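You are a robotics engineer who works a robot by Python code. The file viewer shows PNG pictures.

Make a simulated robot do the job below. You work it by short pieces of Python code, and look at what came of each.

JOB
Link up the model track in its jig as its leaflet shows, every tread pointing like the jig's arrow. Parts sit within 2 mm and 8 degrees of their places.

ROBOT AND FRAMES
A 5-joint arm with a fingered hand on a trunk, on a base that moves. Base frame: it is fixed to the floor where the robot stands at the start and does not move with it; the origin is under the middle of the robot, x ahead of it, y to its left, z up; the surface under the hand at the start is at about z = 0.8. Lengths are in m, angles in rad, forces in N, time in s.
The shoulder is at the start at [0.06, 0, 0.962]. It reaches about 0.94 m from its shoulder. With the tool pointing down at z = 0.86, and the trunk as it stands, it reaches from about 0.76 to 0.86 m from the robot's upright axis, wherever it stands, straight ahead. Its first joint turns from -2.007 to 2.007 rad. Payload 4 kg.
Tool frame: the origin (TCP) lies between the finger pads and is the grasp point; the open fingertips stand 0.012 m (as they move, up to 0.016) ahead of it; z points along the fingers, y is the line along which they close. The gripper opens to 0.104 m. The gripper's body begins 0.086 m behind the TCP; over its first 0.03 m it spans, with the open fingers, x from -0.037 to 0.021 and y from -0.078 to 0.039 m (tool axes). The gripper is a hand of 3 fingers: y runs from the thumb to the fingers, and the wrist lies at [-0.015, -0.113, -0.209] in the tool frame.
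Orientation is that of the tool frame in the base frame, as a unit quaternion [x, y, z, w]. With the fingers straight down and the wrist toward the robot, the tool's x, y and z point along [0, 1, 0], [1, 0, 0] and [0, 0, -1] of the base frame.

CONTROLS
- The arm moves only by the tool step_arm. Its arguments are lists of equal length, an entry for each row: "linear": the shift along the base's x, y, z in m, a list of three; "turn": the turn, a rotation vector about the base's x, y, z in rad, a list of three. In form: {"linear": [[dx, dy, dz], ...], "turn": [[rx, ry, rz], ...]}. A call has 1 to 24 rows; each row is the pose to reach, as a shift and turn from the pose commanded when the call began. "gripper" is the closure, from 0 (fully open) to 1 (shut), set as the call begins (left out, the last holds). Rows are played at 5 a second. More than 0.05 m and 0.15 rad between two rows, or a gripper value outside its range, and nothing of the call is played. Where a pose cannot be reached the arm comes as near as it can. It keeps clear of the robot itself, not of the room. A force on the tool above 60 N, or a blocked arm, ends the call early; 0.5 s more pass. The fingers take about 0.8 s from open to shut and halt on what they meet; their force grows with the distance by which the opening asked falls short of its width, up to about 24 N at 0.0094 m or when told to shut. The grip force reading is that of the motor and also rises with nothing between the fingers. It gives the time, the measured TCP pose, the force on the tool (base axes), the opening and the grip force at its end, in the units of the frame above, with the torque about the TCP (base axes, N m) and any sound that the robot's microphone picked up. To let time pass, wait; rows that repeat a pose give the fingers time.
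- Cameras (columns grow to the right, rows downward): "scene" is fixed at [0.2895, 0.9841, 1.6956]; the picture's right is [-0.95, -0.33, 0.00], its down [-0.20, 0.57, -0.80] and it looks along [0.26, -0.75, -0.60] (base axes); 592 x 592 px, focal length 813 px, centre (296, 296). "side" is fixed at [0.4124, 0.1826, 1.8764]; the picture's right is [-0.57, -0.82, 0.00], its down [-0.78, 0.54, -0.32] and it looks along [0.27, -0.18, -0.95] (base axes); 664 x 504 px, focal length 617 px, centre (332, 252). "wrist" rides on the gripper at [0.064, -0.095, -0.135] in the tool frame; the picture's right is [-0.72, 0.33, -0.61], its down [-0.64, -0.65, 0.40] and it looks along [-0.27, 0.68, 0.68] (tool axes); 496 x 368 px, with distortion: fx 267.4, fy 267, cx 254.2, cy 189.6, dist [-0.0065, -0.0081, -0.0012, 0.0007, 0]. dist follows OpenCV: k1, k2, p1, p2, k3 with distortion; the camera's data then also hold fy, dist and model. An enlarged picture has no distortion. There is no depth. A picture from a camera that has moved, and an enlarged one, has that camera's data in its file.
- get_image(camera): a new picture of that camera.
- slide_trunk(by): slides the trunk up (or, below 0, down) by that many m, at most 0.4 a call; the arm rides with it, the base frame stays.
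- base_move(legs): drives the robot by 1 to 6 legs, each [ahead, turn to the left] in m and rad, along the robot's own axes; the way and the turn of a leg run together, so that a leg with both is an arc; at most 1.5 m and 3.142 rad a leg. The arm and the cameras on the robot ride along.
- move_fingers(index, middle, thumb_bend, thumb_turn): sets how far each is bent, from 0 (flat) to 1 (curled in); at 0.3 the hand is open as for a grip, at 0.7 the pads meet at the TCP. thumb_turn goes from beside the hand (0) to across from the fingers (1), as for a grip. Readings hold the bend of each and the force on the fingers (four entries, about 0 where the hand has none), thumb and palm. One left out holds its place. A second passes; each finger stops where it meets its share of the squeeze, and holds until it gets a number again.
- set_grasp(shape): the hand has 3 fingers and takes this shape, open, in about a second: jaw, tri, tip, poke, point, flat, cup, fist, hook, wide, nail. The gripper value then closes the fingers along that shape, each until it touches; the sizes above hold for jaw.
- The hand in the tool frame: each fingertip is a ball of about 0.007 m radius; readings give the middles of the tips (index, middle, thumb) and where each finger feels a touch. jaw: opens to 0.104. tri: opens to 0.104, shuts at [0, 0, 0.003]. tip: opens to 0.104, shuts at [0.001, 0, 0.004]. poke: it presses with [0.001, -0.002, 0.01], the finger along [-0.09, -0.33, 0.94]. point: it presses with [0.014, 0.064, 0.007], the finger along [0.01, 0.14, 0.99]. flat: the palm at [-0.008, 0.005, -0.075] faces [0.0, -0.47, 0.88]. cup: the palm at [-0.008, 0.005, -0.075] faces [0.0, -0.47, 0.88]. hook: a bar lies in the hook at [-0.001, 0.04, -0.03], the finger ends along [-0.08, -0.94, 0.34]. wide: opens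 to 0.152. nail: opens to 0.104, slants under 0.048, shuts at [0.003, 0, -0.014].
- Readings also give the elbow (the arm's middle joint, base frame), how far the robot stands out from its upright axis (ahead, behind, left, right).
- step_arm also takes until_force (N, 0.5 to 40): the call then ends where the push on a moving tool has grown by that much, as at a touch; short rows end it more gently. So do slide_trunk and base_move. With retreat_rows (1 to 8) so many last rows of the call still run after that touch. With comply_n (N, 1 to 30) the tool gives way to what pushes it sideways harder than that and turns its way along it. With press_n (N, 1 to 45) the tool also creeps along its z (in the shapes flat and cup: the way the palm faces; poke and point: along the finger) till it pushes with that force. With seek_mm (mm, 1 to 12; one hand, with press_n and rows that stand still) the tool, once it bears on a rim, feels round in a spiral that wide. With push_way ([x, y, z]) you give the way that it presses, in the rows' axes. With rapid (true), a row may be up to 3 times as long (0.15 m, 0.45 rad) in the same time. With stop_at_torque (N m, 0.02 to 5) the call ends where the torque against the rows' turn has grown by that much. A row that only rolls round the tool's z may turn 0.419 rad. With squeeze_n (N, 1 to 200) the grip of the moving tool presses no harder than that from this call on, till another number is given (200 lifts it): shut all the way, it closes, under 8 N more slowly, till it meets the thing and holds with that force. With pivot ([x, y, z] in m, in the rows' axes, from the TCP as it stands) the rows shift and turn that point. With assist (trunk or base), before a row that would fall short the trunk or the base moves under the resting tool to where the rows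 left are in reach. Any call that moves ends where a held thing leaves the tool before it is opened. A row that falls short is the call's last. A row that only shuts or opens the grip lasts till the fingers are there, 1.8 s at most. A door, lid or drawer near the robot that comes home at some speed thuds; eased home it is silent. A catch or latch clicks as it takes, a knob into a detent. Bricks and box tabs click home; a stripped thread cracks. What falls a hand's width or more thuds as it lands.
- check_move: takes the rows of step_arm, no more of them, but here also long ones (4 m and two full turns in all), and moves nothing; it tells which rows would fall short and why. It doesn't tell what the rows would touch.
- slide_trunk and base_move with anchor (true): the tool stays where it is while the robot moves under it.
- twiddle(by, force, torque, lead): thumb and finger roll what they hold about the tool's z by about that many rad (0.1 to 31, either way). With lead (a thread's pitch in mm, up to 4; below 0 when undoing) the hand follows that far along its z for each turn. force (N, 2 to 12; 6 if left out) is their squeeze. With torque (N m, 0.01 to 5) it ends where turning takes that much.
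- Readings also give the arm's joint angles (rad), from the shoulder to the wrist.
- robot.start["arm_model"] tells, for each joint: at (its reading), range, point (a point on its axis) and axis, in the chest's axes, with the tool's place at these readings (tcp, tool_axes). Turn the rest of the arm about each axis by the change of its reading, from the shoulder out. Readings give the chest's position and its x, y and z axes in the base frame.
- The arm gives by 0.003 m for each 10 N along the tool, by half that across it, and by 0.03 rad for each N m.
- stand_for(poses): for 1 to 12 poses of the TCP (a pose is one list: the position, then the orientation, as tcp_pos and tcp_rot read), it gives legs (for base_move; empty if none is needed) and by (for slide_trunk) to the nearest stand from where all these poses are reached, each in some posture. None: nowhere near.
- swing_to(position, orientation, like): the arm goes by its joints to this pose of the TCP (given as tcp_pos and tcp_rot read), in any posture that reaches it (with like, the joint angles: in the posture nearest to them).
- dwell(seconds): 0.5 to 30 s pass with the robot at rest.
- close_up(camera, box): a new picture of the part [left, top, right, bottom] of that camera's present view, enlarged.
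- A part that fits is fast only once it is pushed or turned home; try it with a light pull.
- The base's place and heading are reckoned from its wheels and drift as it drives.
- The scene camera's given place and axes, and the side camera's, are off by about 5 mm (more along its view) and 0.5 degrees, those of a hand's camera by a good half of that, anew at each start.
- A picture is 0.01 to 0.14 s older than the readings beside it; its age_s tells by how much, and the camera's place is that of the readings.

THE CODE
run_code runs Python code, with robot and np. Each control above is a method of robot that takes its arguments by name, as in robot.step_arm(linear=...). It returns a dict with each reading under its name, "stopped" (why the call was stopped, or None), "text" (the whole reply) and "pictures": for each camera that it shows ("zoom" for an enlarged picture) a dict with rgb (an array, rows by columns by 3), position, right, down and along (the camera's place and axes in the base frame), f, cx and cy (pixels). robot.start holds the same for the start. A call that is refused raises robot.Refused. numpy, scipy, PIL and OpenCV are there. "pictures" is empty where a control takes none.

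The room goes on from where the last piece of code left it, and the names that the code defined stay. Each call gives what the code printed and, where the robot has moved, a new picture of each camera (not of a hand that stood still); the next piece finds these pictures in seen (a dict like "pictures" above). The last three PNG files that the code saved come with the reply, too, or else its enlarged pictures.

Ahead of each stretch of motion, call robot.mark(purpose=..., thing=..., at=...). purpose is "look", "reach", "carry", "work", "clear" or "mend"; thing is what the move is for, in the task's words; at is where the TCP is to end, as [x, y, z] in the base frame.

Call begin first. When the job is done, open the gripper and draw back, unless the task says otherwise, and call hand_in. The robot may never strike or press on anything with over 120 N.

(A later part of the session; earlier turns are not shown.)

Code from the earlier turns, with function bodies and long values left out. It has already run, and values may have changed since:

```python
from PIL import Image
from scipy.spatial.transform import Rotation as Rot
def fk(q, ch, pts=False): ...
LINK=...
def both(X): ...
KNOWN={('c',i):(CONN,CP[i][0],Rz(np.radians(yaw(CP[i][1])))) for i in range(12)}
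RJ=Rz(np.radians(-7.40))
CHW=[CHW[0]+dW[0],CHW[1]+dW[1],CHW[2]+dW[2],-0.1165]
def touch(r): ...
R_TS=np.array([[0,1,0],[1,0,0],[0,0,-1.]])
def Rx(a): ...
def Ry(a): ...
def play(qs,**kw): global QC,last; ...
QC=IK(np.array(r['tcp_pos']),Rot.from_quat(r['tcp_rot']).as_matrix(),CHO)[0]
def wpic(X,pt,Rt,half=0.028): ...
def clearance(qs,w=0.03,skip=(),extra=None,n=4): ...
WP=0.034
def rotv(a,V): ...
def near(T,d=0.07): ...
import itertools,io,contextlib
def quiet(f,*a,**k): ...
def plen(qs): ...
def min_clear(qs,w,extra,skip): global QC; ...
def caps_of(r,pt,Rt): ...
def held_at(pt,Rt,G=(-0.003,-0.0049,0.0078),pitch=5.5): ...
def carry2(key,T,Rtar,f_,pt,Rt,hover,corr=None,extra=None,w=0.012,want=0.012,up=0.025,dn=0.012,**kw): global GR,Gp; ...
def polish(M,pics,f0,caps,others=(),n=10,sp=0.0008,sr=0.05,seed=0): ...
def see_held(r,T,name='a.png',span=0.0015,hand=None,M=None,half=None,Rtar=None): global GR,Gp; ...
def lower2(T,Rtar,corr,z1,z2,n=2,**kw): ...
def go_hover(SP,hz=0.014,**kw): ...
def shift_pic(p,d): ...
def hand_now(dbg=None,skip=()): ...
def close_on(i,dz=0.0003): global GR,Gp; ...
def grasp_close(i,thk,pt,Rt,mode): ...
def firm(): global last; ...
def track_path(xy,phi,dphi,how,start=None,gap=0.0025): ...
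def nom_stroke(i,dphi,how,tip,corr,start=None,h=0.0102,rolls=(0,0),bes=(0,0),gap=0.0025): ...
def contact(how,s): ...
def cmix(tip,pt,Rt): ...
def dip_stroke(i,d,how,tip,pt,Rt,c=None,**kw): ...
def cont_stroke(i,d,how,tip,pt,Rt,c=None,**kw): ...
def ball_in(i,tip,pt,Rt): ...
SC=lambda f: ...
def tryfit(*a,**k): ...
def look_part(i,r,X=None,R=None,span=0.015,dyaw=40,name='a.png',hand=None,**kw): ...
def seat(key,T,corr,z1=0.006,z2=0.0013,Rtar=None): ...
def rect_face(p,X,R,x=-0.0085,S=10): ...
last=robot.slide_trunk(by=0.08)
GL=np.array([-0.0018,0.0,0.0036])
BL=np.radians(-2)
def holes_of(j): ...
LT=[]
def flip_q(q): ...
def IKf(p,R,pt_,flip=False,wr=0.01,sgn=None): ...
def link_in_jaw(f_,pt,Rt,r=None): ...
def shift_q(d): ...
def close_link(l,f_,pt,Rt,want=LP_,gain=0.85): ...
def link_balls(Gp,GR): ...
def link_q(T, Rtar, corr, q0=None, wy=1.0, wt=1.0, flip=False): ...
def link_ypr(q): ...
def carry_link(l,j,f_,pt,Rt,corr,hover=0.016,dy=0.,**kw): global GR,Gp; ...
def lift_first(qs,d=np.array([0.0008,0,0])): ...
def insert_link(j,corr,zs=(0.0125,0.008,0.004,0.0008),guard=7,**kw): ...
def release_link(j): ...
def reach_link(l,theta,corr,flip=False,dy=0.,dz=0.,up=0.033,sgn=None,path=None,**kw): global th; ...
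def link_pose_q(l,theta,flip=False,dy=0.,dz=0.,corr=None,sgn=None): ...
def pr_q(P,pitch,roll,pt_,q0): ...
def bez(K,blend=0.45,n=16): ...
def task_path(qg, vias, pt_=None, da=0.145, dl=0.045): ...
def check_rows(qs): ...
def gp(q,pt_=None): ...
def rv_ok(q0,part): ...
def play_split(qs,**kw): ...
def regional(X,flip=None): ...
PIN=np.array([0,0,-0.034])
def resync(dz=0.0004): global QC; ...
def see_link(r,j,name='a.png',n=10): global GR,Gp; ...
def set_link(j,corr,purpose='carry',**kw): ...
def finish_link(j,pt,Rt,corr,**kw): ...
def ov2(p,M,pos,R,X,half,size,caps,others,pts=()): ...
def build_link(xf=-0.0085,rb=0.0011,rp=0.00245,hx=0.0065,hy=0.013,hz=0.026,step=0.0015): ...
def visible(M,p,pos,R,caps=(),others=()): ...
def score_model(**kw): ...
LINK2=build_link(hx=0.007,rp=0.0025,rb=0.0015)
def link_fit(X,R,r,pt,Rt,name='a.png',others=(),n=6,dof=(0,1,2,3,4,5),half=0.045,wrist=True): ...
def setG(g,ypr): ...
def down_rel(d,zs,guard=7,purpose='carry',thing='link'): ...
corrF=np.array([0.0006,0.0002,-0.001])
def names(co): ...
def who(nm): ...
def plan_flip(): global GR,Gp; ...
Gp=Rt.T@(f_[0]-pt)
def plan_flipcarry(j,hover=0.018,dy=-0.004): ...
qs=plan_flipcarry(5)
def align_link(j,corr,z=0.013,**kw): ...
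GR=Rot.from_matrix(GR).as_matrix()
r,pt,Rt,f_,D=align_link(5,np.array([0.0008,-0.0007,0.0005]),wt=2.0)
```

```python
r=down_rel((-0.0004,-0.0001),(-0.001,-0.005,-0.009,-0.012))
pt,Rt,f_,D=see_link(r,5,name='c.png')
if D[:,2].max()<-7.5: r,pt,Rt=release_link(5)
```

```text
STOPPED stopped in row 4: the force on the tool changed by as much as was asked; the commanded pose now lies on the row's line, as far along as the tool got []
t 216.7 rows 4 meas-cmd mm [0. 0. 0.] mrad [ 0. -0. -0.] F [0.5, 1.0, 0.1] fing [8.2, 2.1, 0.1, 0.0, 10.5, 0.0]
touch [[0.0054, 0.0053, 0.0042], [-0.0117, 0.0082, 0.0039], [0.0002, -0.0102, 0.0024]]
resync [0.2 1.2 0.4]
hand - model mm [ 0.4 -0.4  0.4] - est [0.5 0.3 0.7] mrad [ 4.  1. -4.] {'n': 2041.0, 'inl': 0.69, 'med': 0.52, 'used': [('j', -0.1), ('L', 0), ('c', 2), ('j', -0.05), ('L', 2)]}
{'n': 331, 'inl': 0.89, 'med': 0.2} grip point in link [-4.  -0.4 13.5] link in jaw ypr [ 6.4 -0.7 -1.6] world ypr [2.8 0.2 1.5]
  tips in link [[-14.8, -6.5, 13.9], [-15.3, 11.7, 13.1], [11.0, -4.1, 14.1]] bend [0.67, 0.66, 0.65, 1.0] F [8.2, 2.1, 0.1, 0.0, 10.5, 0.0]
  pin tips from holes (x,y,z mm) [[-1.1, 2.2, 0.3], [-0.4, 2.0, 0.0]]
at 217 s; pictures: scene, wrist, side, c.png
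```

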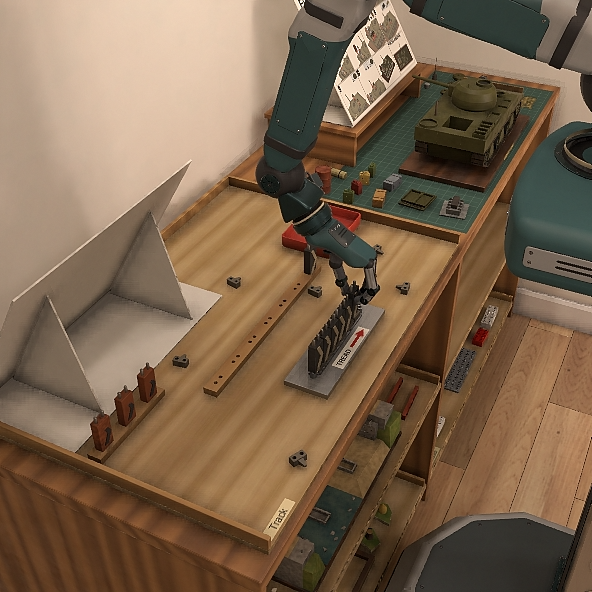

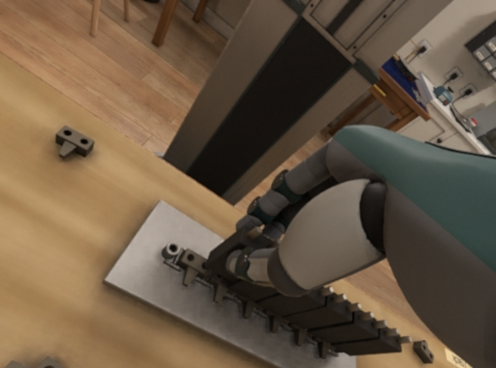

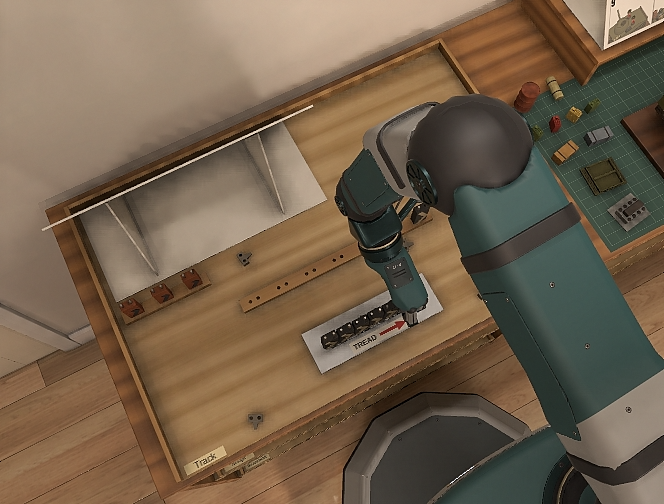

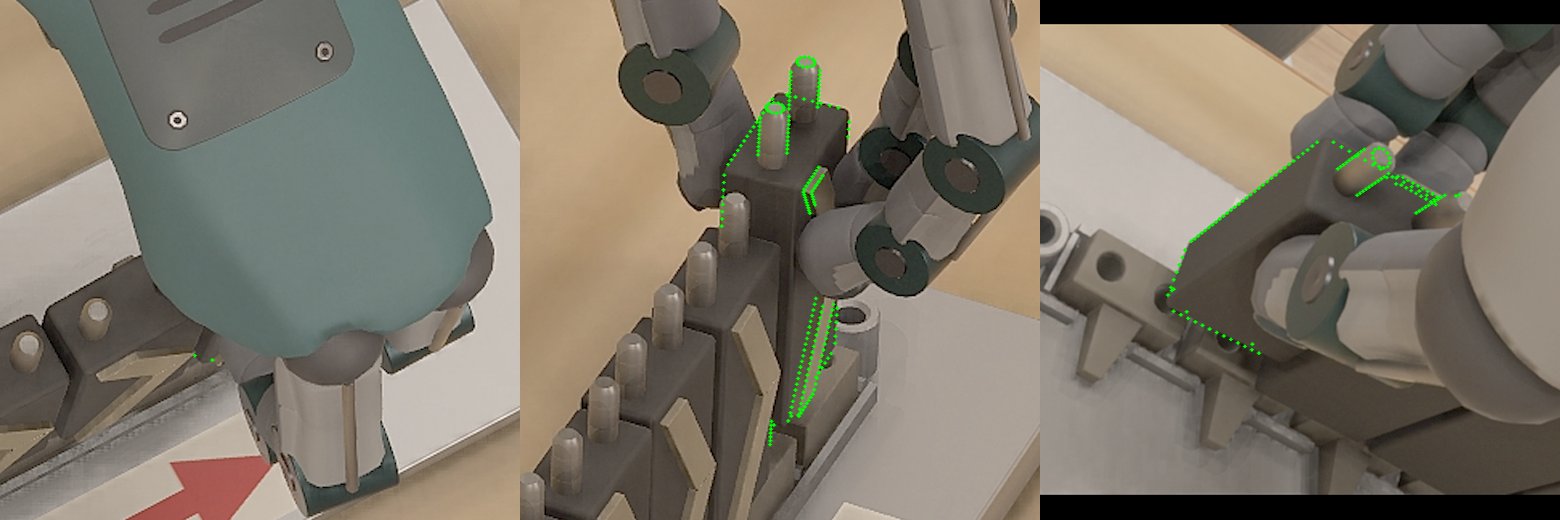

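```python
robot.mark(purpose='mend',thing='link',at=(np.array(last['tcp_pos'])+[0.001,-0.002,0.001]).tolist())
GR=Rot.from_matrix(GR).as_matrix()
q2=link_q(LT[5]+[0,0,0.0118],RJ,np.array([0.0006,-0.0004,0.0004]),q0=QC,wt=2.0);print(link_ypr(q2),((gp(q2)-gp(QC))*1000).round(1),q2.round(3),QC.round(3))
tipq=lambda q:fk(q,CHW)[0]+fk(q,CHW)[1]@(Gp+GR@PIN)
print('pin move',((tipq(q2)-tipq(QC))@RJ*1000).round(1))
```

```text
[ 1.3 -0.  -0.3] [ 0.2 -0.6  0.9] [-0.049  1.159  1.705  0.952 -2.949] [-0.046  1.16   1.705  0.953 -2.992]
pin move [ 0.5 -1.9  0.9]
at 217 s; pictures: none, as the robot has not moved
```

```python
q2=link_q(LT[5]+[0,0,0.012],RJ,np.array([0.0003,-0.0003,0.0004]),q0=QC,wt=2.0)
r=play([shift_q(np.array([0,0,0.0009])),q2]);pt,Rt,f_,D=see_link(r,5,name='b.png')
def link_zoom(f_,r,pt,Rt,j,name='a.png'):
    X=f_[0];cp=caps_of(r,pt,Rt);pics=both(X)+[wpic(X+[0,0,-0.03],pt,Rt,half=0.025)];others=[(LINK2 if o[0] is LINK else o[0],o[1],o[2]) for o in near(LT[j],0.07)]
    H=holes_of(j);ring=[h+0.003*np.array([np.cos(a),np.sin(a),0]) for h in H for a in np.linspace(0,2*np.pi,16)]
    Image.fromarray(np.hstack([ov2(p,LINK2,f_[0],f_[1],X+[0,0,z],0.022,640,cp,others,pts=ring) for p,z in zip(pics,(-0.02,-0.025,-0.03))])).save(name)
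link_zoom(f_,r,pt,Rt,5)
```

```text
t 217.4 rows 2 meas-cmd mm [-0.5 -0.8 -1.7] mrad [-0.  3. -3.] F [0.2, -0.3, -1.2] fing [8.1, 2.2, 0.0, 0.1, 10.3, 0.1]
hand - model mm [-0.   0.  -0.8] - est [0.6 0.3 0.7] mrad [ 5.  0. -1.] {'n': 1955.0, 'inl': 0.67, 'med': 0.53, 'used': [('j', -0.1), ('L', 0), ('c', 2), ('j', -0.05), ('L', 2)]}
{'n': 325, 'inl': 0.91, 'med': 0.23} grip point in link [-3.7 -0.5 13.2] link in jaw ypr [ 6.6 -0.8 -1.6] world ypr [ 1.5  0.2 -0.1]
  tips in link [[-14.5, -6.6, 13.6], [-14.9, 11.6, 12.8], [11.3, -4.3, 13.8]] bend [0.67, 0.66, 0.65, 1.0] F [8.1, 2.2, 0.0, 0.1, 10.3, 0.1]
  pin tips from holes (x,y,z mm) [[-1.0, 0.7, 0.3], [-0.6, 0.5, 0.4]]
at 217 s; pictures: scene, wrist, side, b.png, a.png
```

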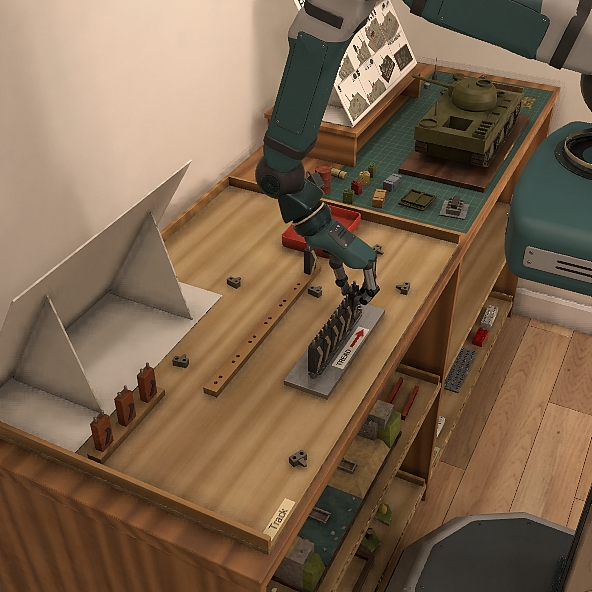

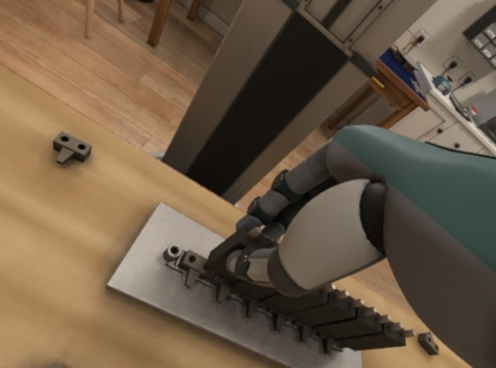

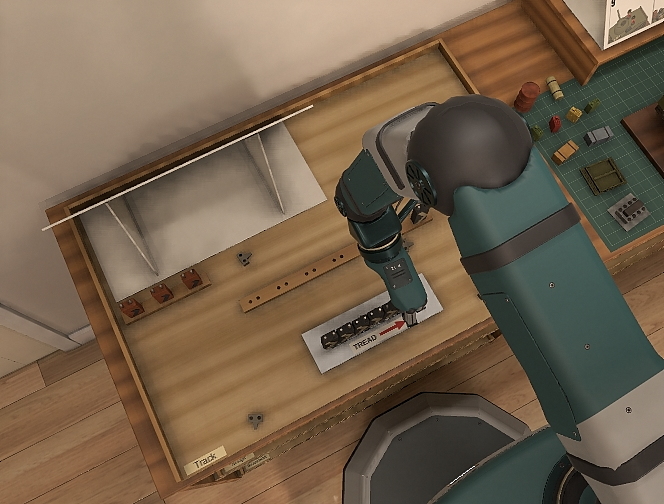

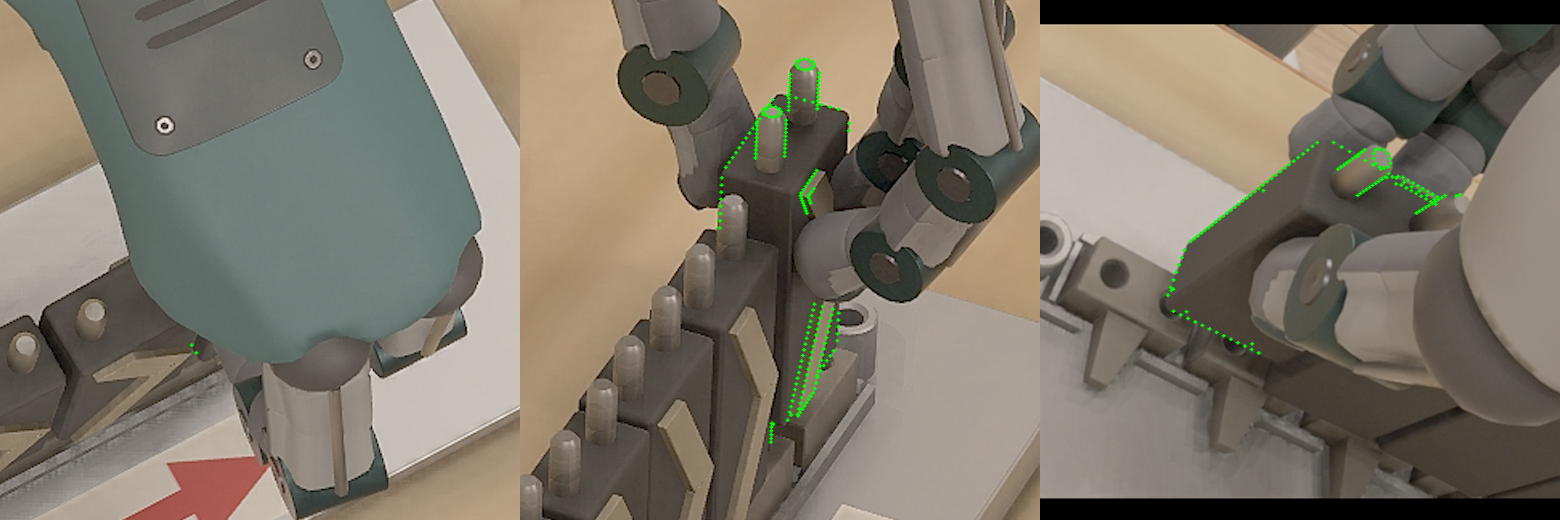

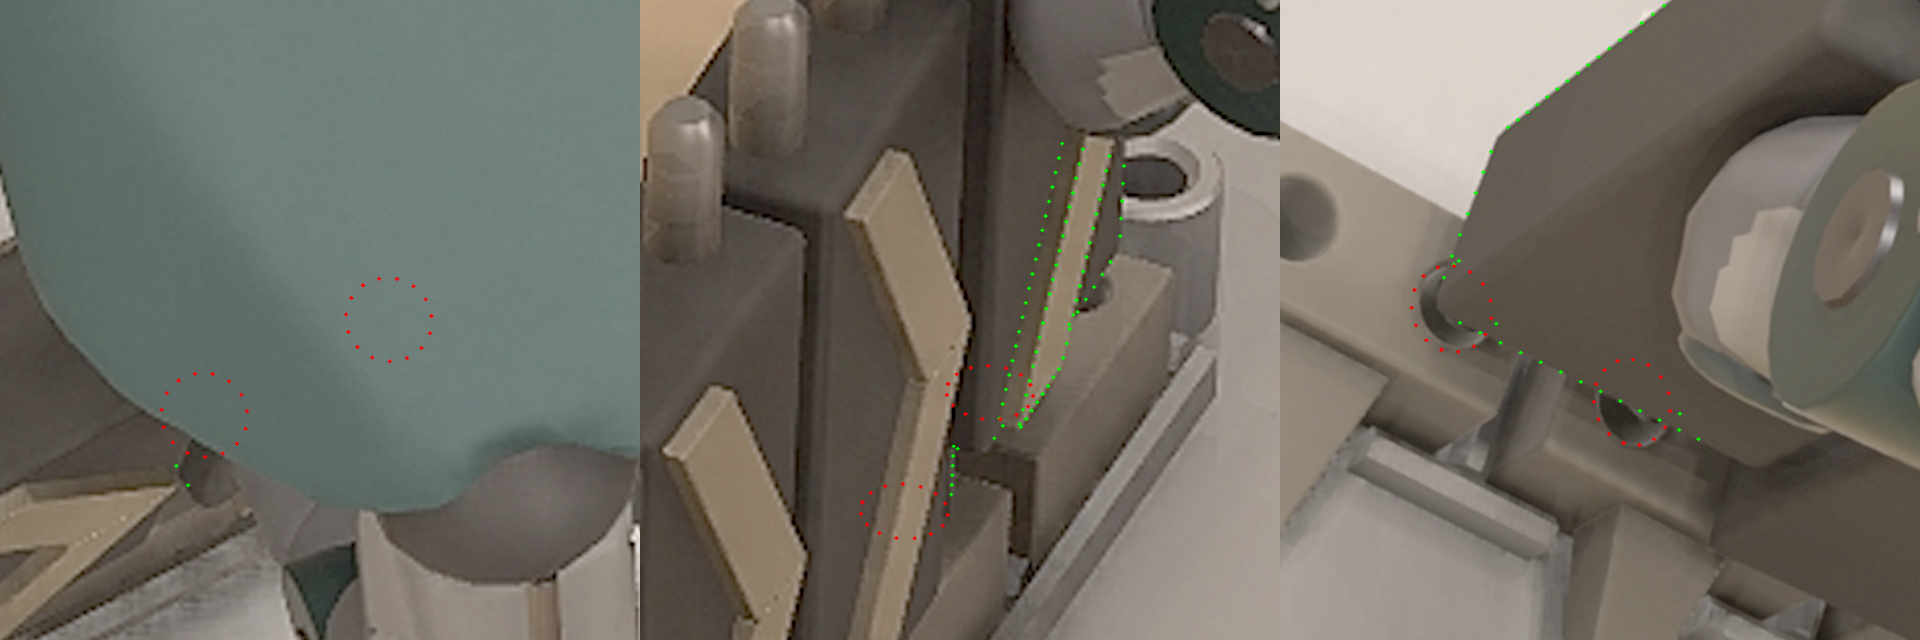

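```python
r=down_rel((0.0004,-0.0004),(-0.001,-0.004,-0.008,-0.0115))
pt,Rt,f_,D=see_link(r,5,name='c.png')
if D[:,2].max()<-7.5: r,pt,Rt=release_link(5)
else: link_zoom(f_,r,pt,Rt,5)
```

```text
t 218.6 rows 4 meas-cmd mm [ 1.3 -0.6  0.2] mrad [-1.  3. -2.] F [-0.8, 0.0, 0.7] fing [8.1, 2.2, 0.0, 0.0, 10.2, 0.1]
touch [[0.0055, 0.0051, 0.0044], [-0.0117, 0.008, 0.0029], [0.0004, -0.0105, 0.0025]]
hand - model mm [0.9 0.1 0.4] - est [0.1 0.4 0.2] mrad [ 3. -0. -2.] {'n': 1784.0, 'inl': 0.81, 'med': 0.41, 'used': [('j', -0.1), ('L', 0), ('c', 2), ('j', -0.05), ('p', 1)]}
{'n': 308, 'inl': 0.92, 'med': 0.17} grip point in link [-3.7 -0.5 13.1] link in jaw ypr [ 6.6 -1.  -1.4] world ypr [ 1.4  0.4 -0.3]
  tips in link [[-14.5, -6.6, 13.4], [-15.0, 11.6, 12.7], [11.3, -4.3, 13.8]] bend [0.67, 0.66, 0.65, 1.0] F [8.1, 2.2, 0.0, 0.0, 10.2, 0.1]
  pin tips from holes (x,y,z mm) [[0.1, 0.3, -10.0], [0.5, 0.1, -9.9]]
t 219.8 rows 1 meas-cmd mm [ 1.3 -0.5  0.5] mrad [-1.  3. -2.] F [0.0, 0.4, -0.6] fing [0.0, 0.0, 0.0, 0.1, 0.0, 0.0]
hand - model mm [0.8 0.2 0.6] - est [-0.2  0.3 -0.1] mrad [ 3. -2. -2.] {'n': 1779.0, 'inl': 0.82, 'med': 0.39, 'used': [('j', -0.1), ('L', 0), ('c', 2), ('j', -0.05), ('p', 1)]}
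{'n': 415, 'inl': 0.93, 'med': 0.18} off target (jig axes) mm [ 0.42 -0.41  0.06] ypr [1.4 0.1 0.2]
at 220 s; pictures: scene, wrist, side, c.png, a.png
```

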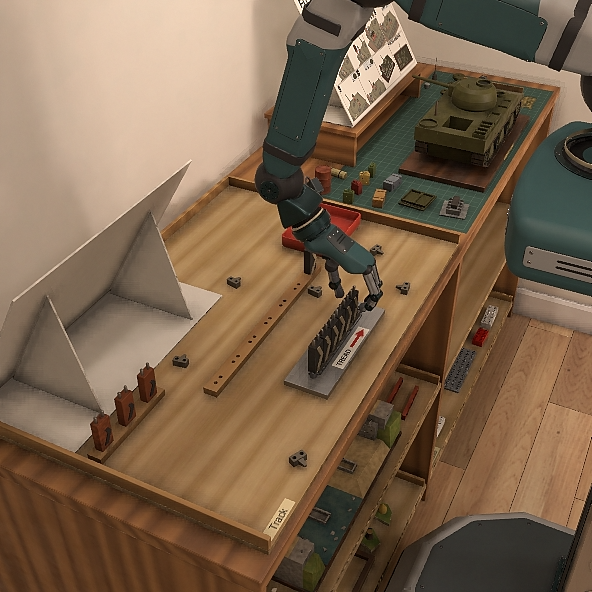

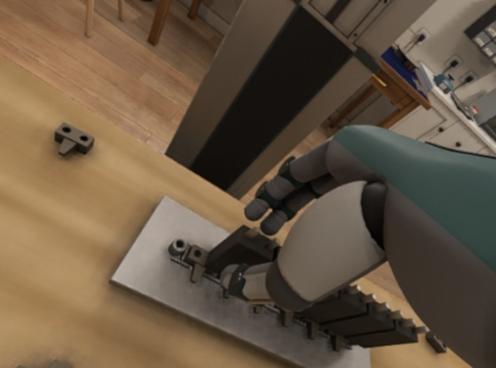

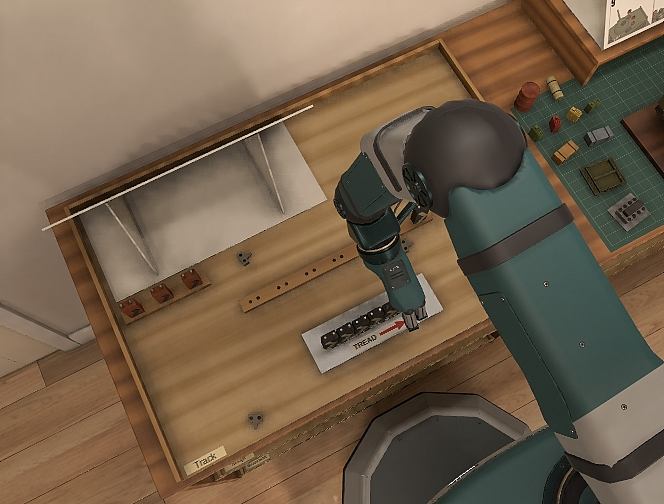

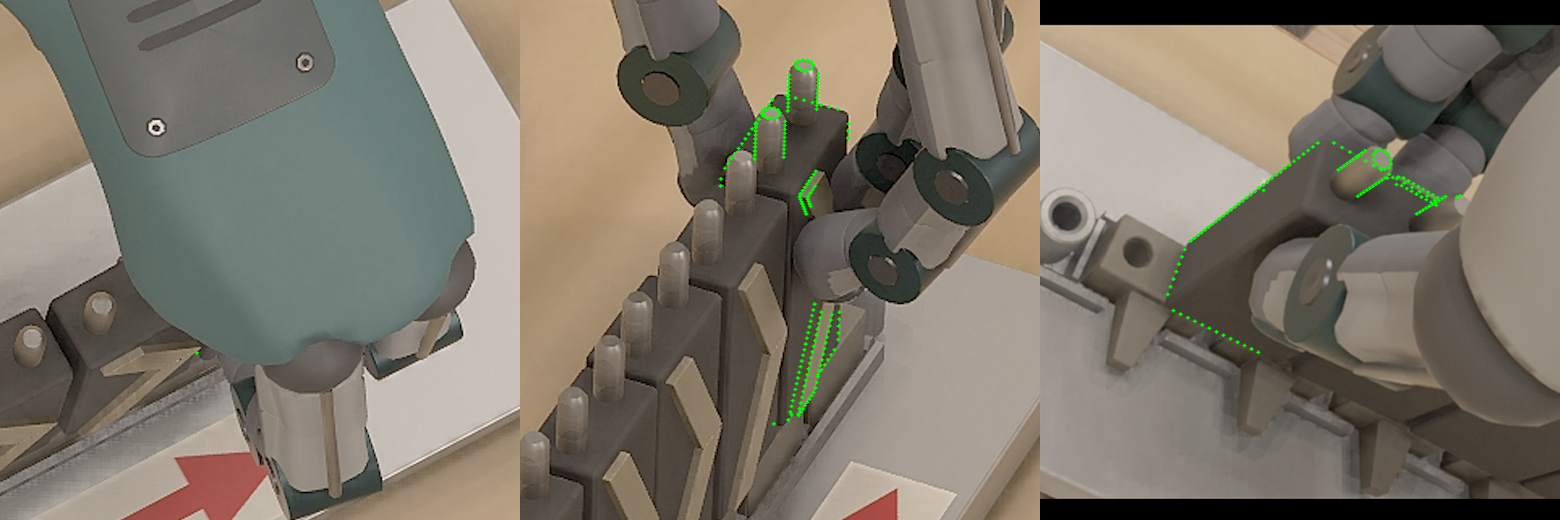

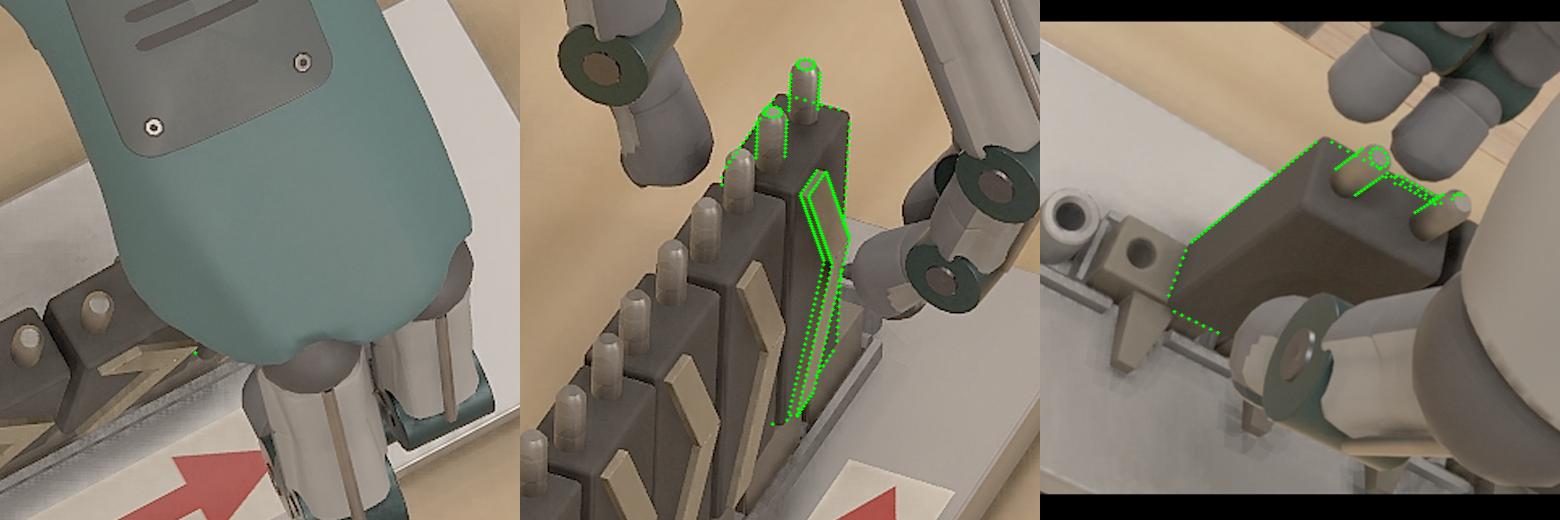

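```python
WANT=np.array([0.0012,0.0003,0.0155]);corrN=np.array([0.0036,0.0003,0.0]);corrR=np.array([0.0032,-0.0005,0.0003])
def plan6():
    global Gp,GR
    Gs=(Gp.copy(),GR.copy());X6,R6=KNOWN[('l',6)][1:]
    for t in (-10.9,-8,-7,-6,-5,-4):
        qg=link_pose_q(6,np.radians(t),corr=corrR);p,R=fk(qg,CHW)
        for name,GR_ in (('rigid',R.T@R6),('aligned',R_TS@Ry(-BL)@Rx(-np.radians(t)))):
            GR=Rot.from_matrix(GR_).as_matrix();Gp=GL-GR@WANT
            q=link_q(LT[6],RJ,corrN);print('  ',t,name,link_ypr(q),q.round(2))
    Gp,GR=Gs
plan6()
```

```text
skew 0.1 ik 0.0 0.04 [ 0.24  1.15  2.   -0.71 -0.3 ]
   -10.9 rigid [ 2.5 -0.5  3.7] [ 0.12  1.16  2.4  -1.11 -0.2 ]
   -10.9 aligned [ 2.5 -0.5  3.7] [ 0.12  1.16  2.4  -1.11 -0.2 ]
skew -3.7 ik 0.0 0.04 [ 0.25  1.15  2.   -0.7  -0.22]
   -8 rigid [ 2.4 -0.5  3.6] [ 0.13  1.15  2.39 -1.1  -0.12]
   -8 aligned [ 1.3 -0.2  1.9] [ 0.12  1.16  2.39 -1.1  -0.17]
skew -5.0 ik 0.0 0.05 [ 0.25  1.15  2.   -0.69 -0.19]
   -7 rigid [ 2.3 -0.5  3.6] [ 0.13  1.15  2.39 -1.09 -0.09]
   -7 aligned [ 0.8 -0.1  1.3] [ 0.12  1.15  2.39 -1.1  -0.16]
skew -6.3 ik 0.0 0.05 [ 0.25  1.15  2.   -0.69 -0.17]
   -6 rigid [ 2.3 -0.5  3.6] [ 0.14  1.15  2.39 -1.09 -0.07]
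   -6 aligned [ 0.4 -0.1  0.7] [ 0.12  1.15  2.39 -1.09 -0.15]
skew -7.6 ik 0.0 0.05 [ 0.25  1.15  2.   -0.69 -0.14]
   -5 rigid [ 2.3 -0.5  3.5] [ 0.14  1.15  2.39 -1.09 -0.04]
   -5 aligned [ 0. -0.  0.] [ 0.12  1.15  2.39 -1.09 -0.14]
skew -9.0 ik 0.0 0.05 [ 0.26  1.15  2.   -0.68 -0.11]
   -4 rigid [ 2.3 -0.5  3.5] [ 0.14  1.15  2.39 -1.08 -0.01]
   -4 aligned [-0.4  0.1 -0.6] [ 0.12  1.15  2.39 -1.09 -0.13]
at 220 s; pictures: none, as the robot has not moved
```

```python
def back_path(qg):
    a=gp(QC);b=gp(qg);up=np.array([0,0,1.]);best=None
    for h0,h1,h2,h3 in itertools.product((0.03,0.038),(0.05,0.06,0.07),(0.055,0.065,0.075),(0.035,0.042)):
        vias=[(a+up*h0,0.),(a+(b-a)*0.25+up*h1,0.22),(a+(b-a)*0.7+up*h2,0.78),(b+up*h3,1.0)]
        try: qs=task_path(qg,vias,da=0.135)
        except AssertionError: continue
        if max(q[2] for q in qs)>2.55: continue
        d=min_clear(qs[1:-2],WP,None,());J=plen(qs)+20*max(0,0.007-d)
        if best is None or J<best[0]: best=(J,qs,(h0,h1,h2,h3),d)
    print(best[2:],len(best[1]));return best[1]
th=np.radians(-5.5);qg=link_pose_q(6,th,corr=corrR);qs=back_path(qg);res=clearance(qs,WP,n=8)
for q in qs: print(gp(q).round(3),q.round(2))
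```

```text
skew -7.0 ik 0.0 0.05 [ 0.25  1.15  2.   -0.69 -0.15]
((0.038, 0.06, 0.055, 0.035), np.float64(0.005039734826844779)) 30
clearance [(('L', 5), 3.5, 1), (('l', 6), 5.0, 28), (('L', 4), 10.5, 3), (('L', 3), 29.6, 1), ('rack', 35.2, 30), (('p', 5), 36.8, 1), (('p', 4), 37.2, 1), (('c', 0), 38.8, 30)] of 30
[ 0.55  -0.061  0.887] [-0.05  1.17  1.7   0.95 -2.95]
[ 0.55  -0.062  0.901] [-0.05  1.13  1.73  0.96 -2.95]
[ 0.555 -0.066  0.917] [-0.04  1.07  1.77  0.93 -2.85]
[ 0.56  -0.072  0.922] [-0.04  1.04  1.8   0.87 -2.74]
[ 0.566 -0.078  0.926] [-0.03  1.01  1.82  0.82 -2.62]
[ 0.571 -0.084  0.929] [-0.03  0.99  1.85  0.76 -2.51]
[ 0.576 -0.089  0.931] [-0.02  0.97  1.87  0.7  -2.39]
[ 0.58  -0.094  0.932] [-0.01  0.96  1.88  0.64 -2.28]
[ 0.585 -0.098  0.933] [-0.    0.95  1.9   0.58 -2.16]
[ 0.589 -0.103  0.933] [ 0.    0.94  1.92  0.52 -2.05]
[ 0.593 -0.107  0.933] [ 0.01  0.93  1.93  0.46 -1.94]
[ 0.596 -0.111  0.932] [ 0.02  0.93  1.95  0.4  -1.82]
[ 0.6   -0.115  0.931] [ 0.03  0.92  1.96  0.33 -1.71]
[ 0.604 -0.119  0.931] [ 0.04  0.92  1.97  0.27 -1.6 ]
[ 0.608 -0.122  0.93 ] [ 0.05  0.91  1.99  0.21 -1.49]
[ 0.611 -0.126  0.929] [ 0.07  0.91  2.    0.14 -1.38]
[ 0.615 -0.13   0.929] [ 0.08  0.91  2.01  0.08 -1.27]
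[ 0.619 -0.134  0.928] [ 0.09  0.9   2.03  0.01 -1.16]
[ 0.622 -0.138  0.927] [ 0.11  0.9   2.04 -0.05 -1.06]
[ 0.627 -0.143  0.926] [ 0.12  0.91  2.05 -0.12 -0.95]
[ 0.631 -0.147  0.924] [ 0.14  0.91  2.06 -0.19 -0.84]
[ 0.635 -0.152  0.922] [ 0.16  0.92  2.07 -0.26 -0.74]
[ 0.64  -0.157  0.92 ] [ 0.17  0.93  2.08 -0.33 -0.63]
[ 0.646 -0.163  0.916] [ 0.19  0.95  2.08 -0.4  -0.52]
[ 0.652 -0.169  0.912] [ 0.21  0.97  2.08 -0.47 -0.42]
[ 0.658 -0.176  0.908] [ 0.23  1.    2.08 -0.54 -0.31]
[ 0.664 -0.182  0.901] [ 0.25  1.04  2.06 -0.62 -0.2 ]
[ 0.667 -0.185  0.886] [ 0.25  1.09  2.03 -0.67 -0.15]
[ 0.667 -0.185  0.875] [ 0.25  1.12  2.01 -0.68 -0.15]
[ 0.667 -0.185  0.868] [ 0.25  1.15  2.   -0.69 -0.15]
at 220 s; pictures: none, as the robot has not moved
```

```python
robot.mark(purpose='reach',thing='link',at=fk(qg,CHW)[0].tolist())
r=play_split(qs);pt,Rt=hand_now();f_=link_fit(*KNOWN[('l',6)][1:],r,pt,Rt,n=2);link_in_jaw(f_,pt,Rt,r)
```

```text
first part 24 of 30
t 225.0 rows 24 meas-cmd mm [ 1.1 -1.2 -1. ] mrad [-5. -3. -3.] F [0.8, 0.2, 0.1] fing [0.0, 0.0, 0.0, 0.0, 0.1, 0.0]
first part 6 of 6
t 226.7 rows 6 meas-cmd mm [ 0.9 -1.9  0.6] mrad [-0.  1. -0.] F [-0.6, 0.0, -0.4] fing [0.1, 0.1, 0.0, 0.1, 0.0, 0.0]
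hand - model mm [ 2.1 -1.  -0.1] - est [-0.7  0.1 -0.4] mrad [-2.  6. -2.] {'n': 599.0, 'inl': 0.93, 'med': 0.25, 'used': [('c', 0), ('c', 4), ('l', 6)]}
{'n': 677, 'inl': 0.91, 'med': 0.24} grip point in link [ 0.1 -0.4 15.1] link in jaw ypr [ 7.1 -0.2  0.2] world ypr [-0.1  0.1 -0. ]
  tips in link [[25.4, 4.4, 15.8], [22.8, -12.2, 16.5], [-24.4, 4.9, 14.2]] bend [0.57, 0.57, 0.57, 1.0] F [0.1, 0.1, 0.0, 0.1, 0.0, 0.0]
at 227 s; pictures: scene, wrist, side, a.png
```

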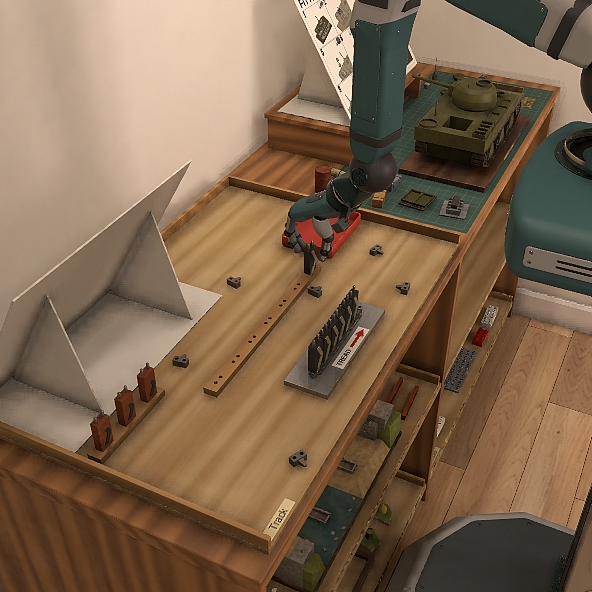

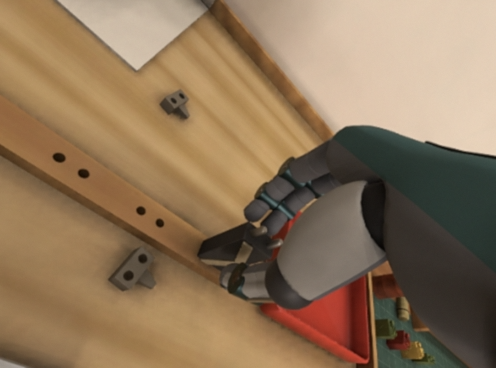

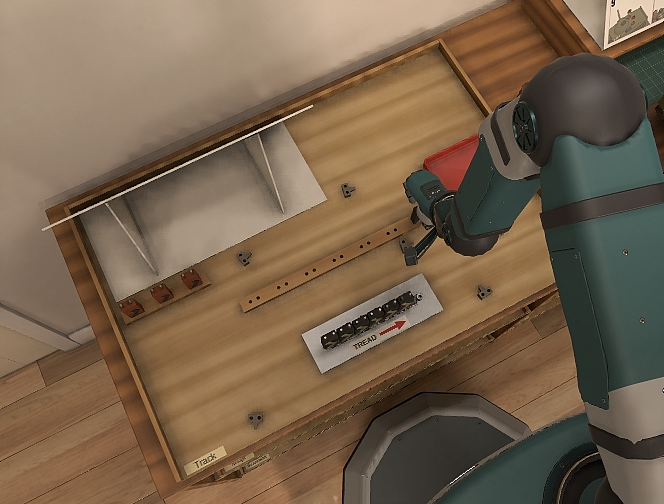

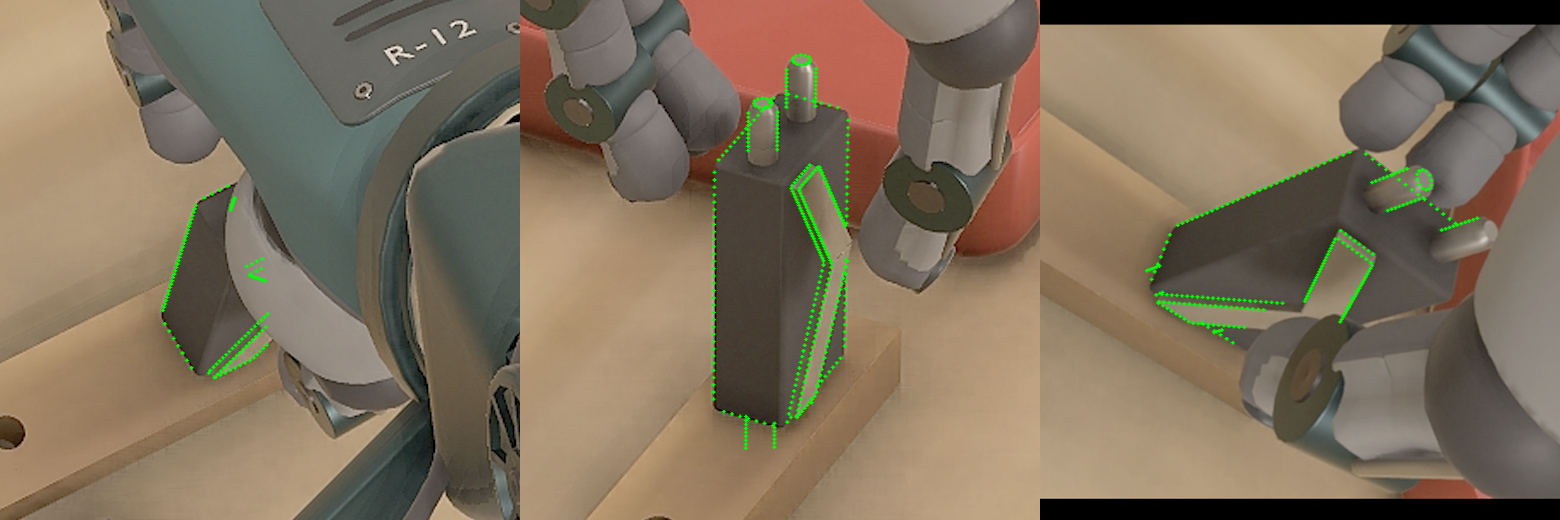

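```python
r,pt,Rt,f_=close_link(6,f_,pt,Rt,want=WANT+[0.0006,0.0004,0])
L6=KNOWN[('l',6)]
qs,res=carry_link(6,6,f_,pt,Rt,corrN,dy=-0.004,hover=0.017)
GR=Rot.from_matrix(GR).as_matrix()
qs=lift_first(qs)
for q in qs: print(gp(q).round(3),q.round(2),link_ypr(q))
```

```text
t 227.6 rows 2 meas-cmd mm [-0.6 -1.9 -1.3] mrad [-1.  2. -1.] F [0.7, 0.2, 0.4] fing [0.1, 0.8, 0.0, 0.0, 0.8, 0.1]
touch [None, [-0.0107, 0.0068, 0.0037], [0.0006, -0.0087, 0.0034]]
0.016 0.1
grip 9.7 [0.9, 1.2, 0.0, 0.1, 1.8, 0.1] [[0.0062, 0.0058, 0.0035], [-0.0116, 0.0064, 0.004], [-0.0001, -0.0086, 0.0028]]
hand - model mm [ 1.7 -1.5 -0.4] - est [ 0.1 -0.4  0.4] mrad [-4.  7. -3.] {'n': 461.0, 'inl': 0.96, 'med': 0.22, 'used': [('c', 0), ('c', 4)]}
{'n': 511, 'inl': 0.9, 'med': 0.2} grip point in link [ 2.9 -0.2 14.4] link in jaw ypr [ 3.7 -2.1 -0.4] world ypr [-3.4 -1.8 -0.6]
  tips in link [[15.8, 7.2, 13.1], [15.6, -9.8, 15.1], [-13.3, 3.2, 14.3]] bend [0.66, 0.66, 0.65, 1.0] F [0.9, 1.2, 0.0, 0.1, 1.8, 0.1]
link ypr at place [ 1.  -0.2  1.7] [ 0.14  1.07  2.42 -1.   -0.1 ]
transit (0.905, 0.3, 0.7) mid clearance 17.3 rows 8
clearance [(('L', 5), 5.8, 8), (('p', 5), 6.6, 8), ('table', 9.8, 1), ('jig', 17.8, 8), (('c', 0), 22.2, 3), (('p', 4), 25.8, 8)] of 8
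[ 0.669 -0.185  0.875] [ 0.25  1.13  2.01 -0.68 -0.15] [-3.2 -2.1 -0.3]
[ 0.669 -0.185  0.886] [ 0.25  1.09  2.03 -0.67 -0.15] [-3.2 -2.1 -0.3]
[ 0.654 -0.172  0.898] [ 0.24  1.05  2.11 -0.69 -0.15] [-2.7 -1.9 -0.1]
[ 0.624 -0.146  0.902] [ 0.21  1.03  2.22 -0.77 -0.13] [-1.6 -1.4  0.5]
[ 0.593 -0.124  0.903] [ 0.18  1.03  2.31 -0.86 -0.12] [-0.5 -0.9  1. ]
[ 0.572 -0.11   0.903] [ 0.16  1.03  2.37 -0.92 -0.11] [ 0.2 -0.6  1.3]
[ 0.558 -0.101  0.903] [ 0.15  1.04  2.41 -0.96 -0.11] [ 0.7 -0.4  1.5]
[ 0.549 -0.096  0.902] [ 0.14  1.05  2.43 -0.99 -0.1 ] [ 1.  -0.2  1.7]
[ 0.549 -0.095  0.895] [ 0.14  1.07  2.42 -1.   -0.1 ] [ 1.  -0.2  1.7]
at 228 s; pictures: scene, wrist, side, b.png
```

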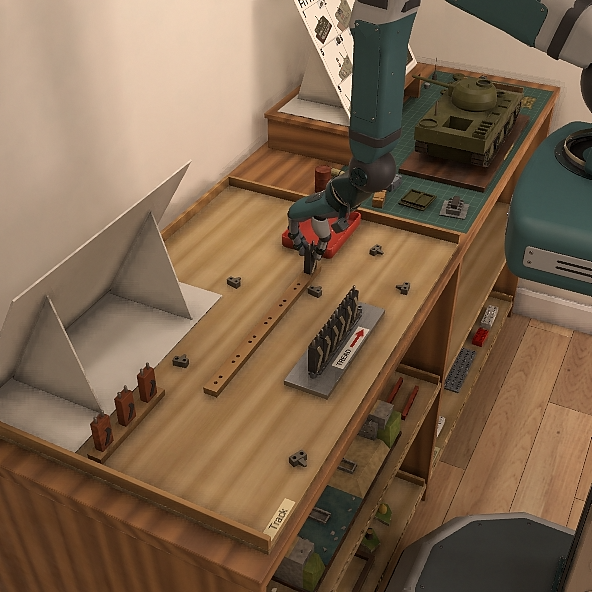

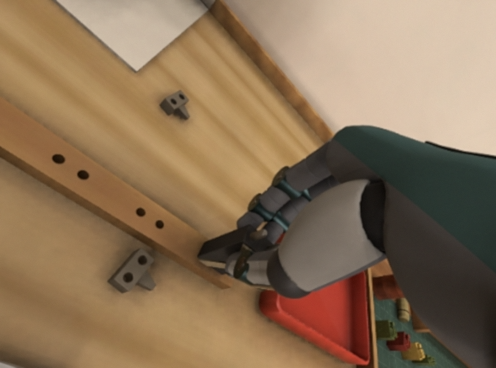

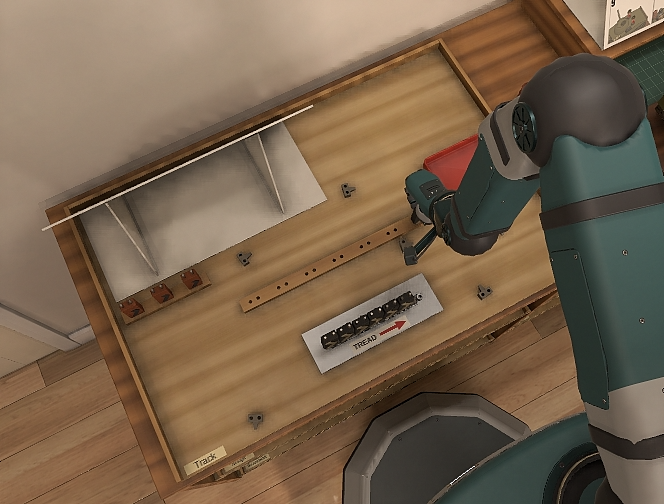

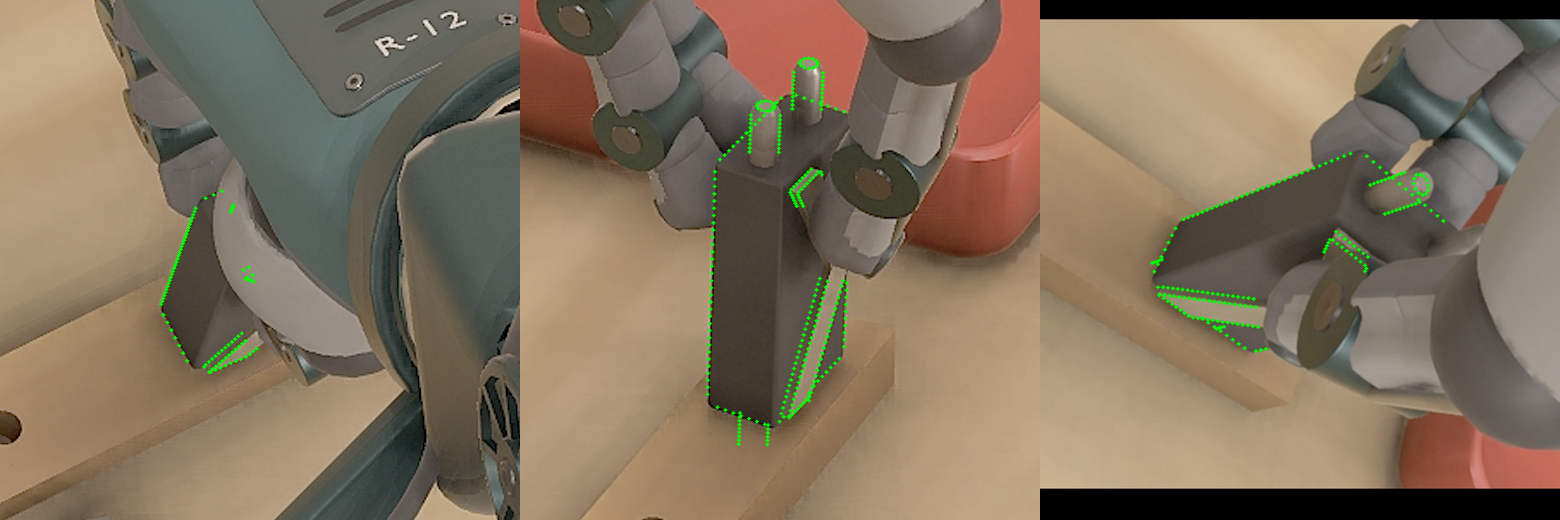

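```python
rr=robot.get_image(camera='wrist');print({k:rr[k] for k in rr if k in('clock','finger forces','grasp_force','grip_width','ft_force','bend','fingertips')})
print(rr['text'][:600])
```

```text
{}
taken
at 228 s; pictures: none, as the robot has not moved
```

```python
last=robot.dwell(seconds=0.5);r=last;print(r['grasp_force'],r['finger forces'],r['ft_force'],r.get('touch'))
pt,Rt=hand_now();f_=link_fit(f_[0],f_[1],r,pt,Rt,name='b.png');link_in_jaw(f_,pt,Rt,r)
qs,res=carry_link(6,6,f_,pt,Rt,corrN,dy=-0.004,hover=0.017)
GR=Rot.from_matrix(GR).as_matrix();qs=lift_first(qs)
```

```text
10.0 [5.0, 4.5, 0.0, 0.0, 9.4, 0.1] [0.1, -0.5, -0.2] [[0.0047, 0.0058, 0.0022], [-0.0123, 0.0073, 0.0037], [-0.0014, -0.0088, 0.0038]]
hand - model mm [ 1.6 -1.5 -0.5] - est [ 0.  -0.2  0.2] mrad [-4.  8. -2.] {'n': 461.0, 'inl': 0.96, 'med': 0.23, 'used': [('c', 0), ('c', 4)]}
{'n': 538, 'inl': 0.92, 'med': 0.22} grip point in link [ 1.2  0.6 14.9] link in jaw ypr [ 1.1 -0.4  0.6] world ypr [-6.  -0.1  0.3]
  tips in link [[13.8, 8.5, 13.9], [13.6, -8.6, 15.9], [-13.0, 2.4, 15.1]] bend [0.67, 0.66, 0.65, 1.0] F [5.0, 4.5, 0.0, 0.0, 9.4, 0.1]
link ypr at place [ 0.6 -0.1  1. ] [ 0.13  1.09  2.43 -1.06 -0.14]
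transit (0.905, 0.3, 0.7) mid clearance 17.2 rows 8
clearance [(('L', 5), 5.0, 8), (('p', 5), 6.5, 8), ('table', 9.4, 1), ('jig', 17.9, 8), (('c', 0), 21.9, 3), (('p', 4), 25.8, 8)] of 8
at 229 s; pictures: scene, wrist, side, b.png
```

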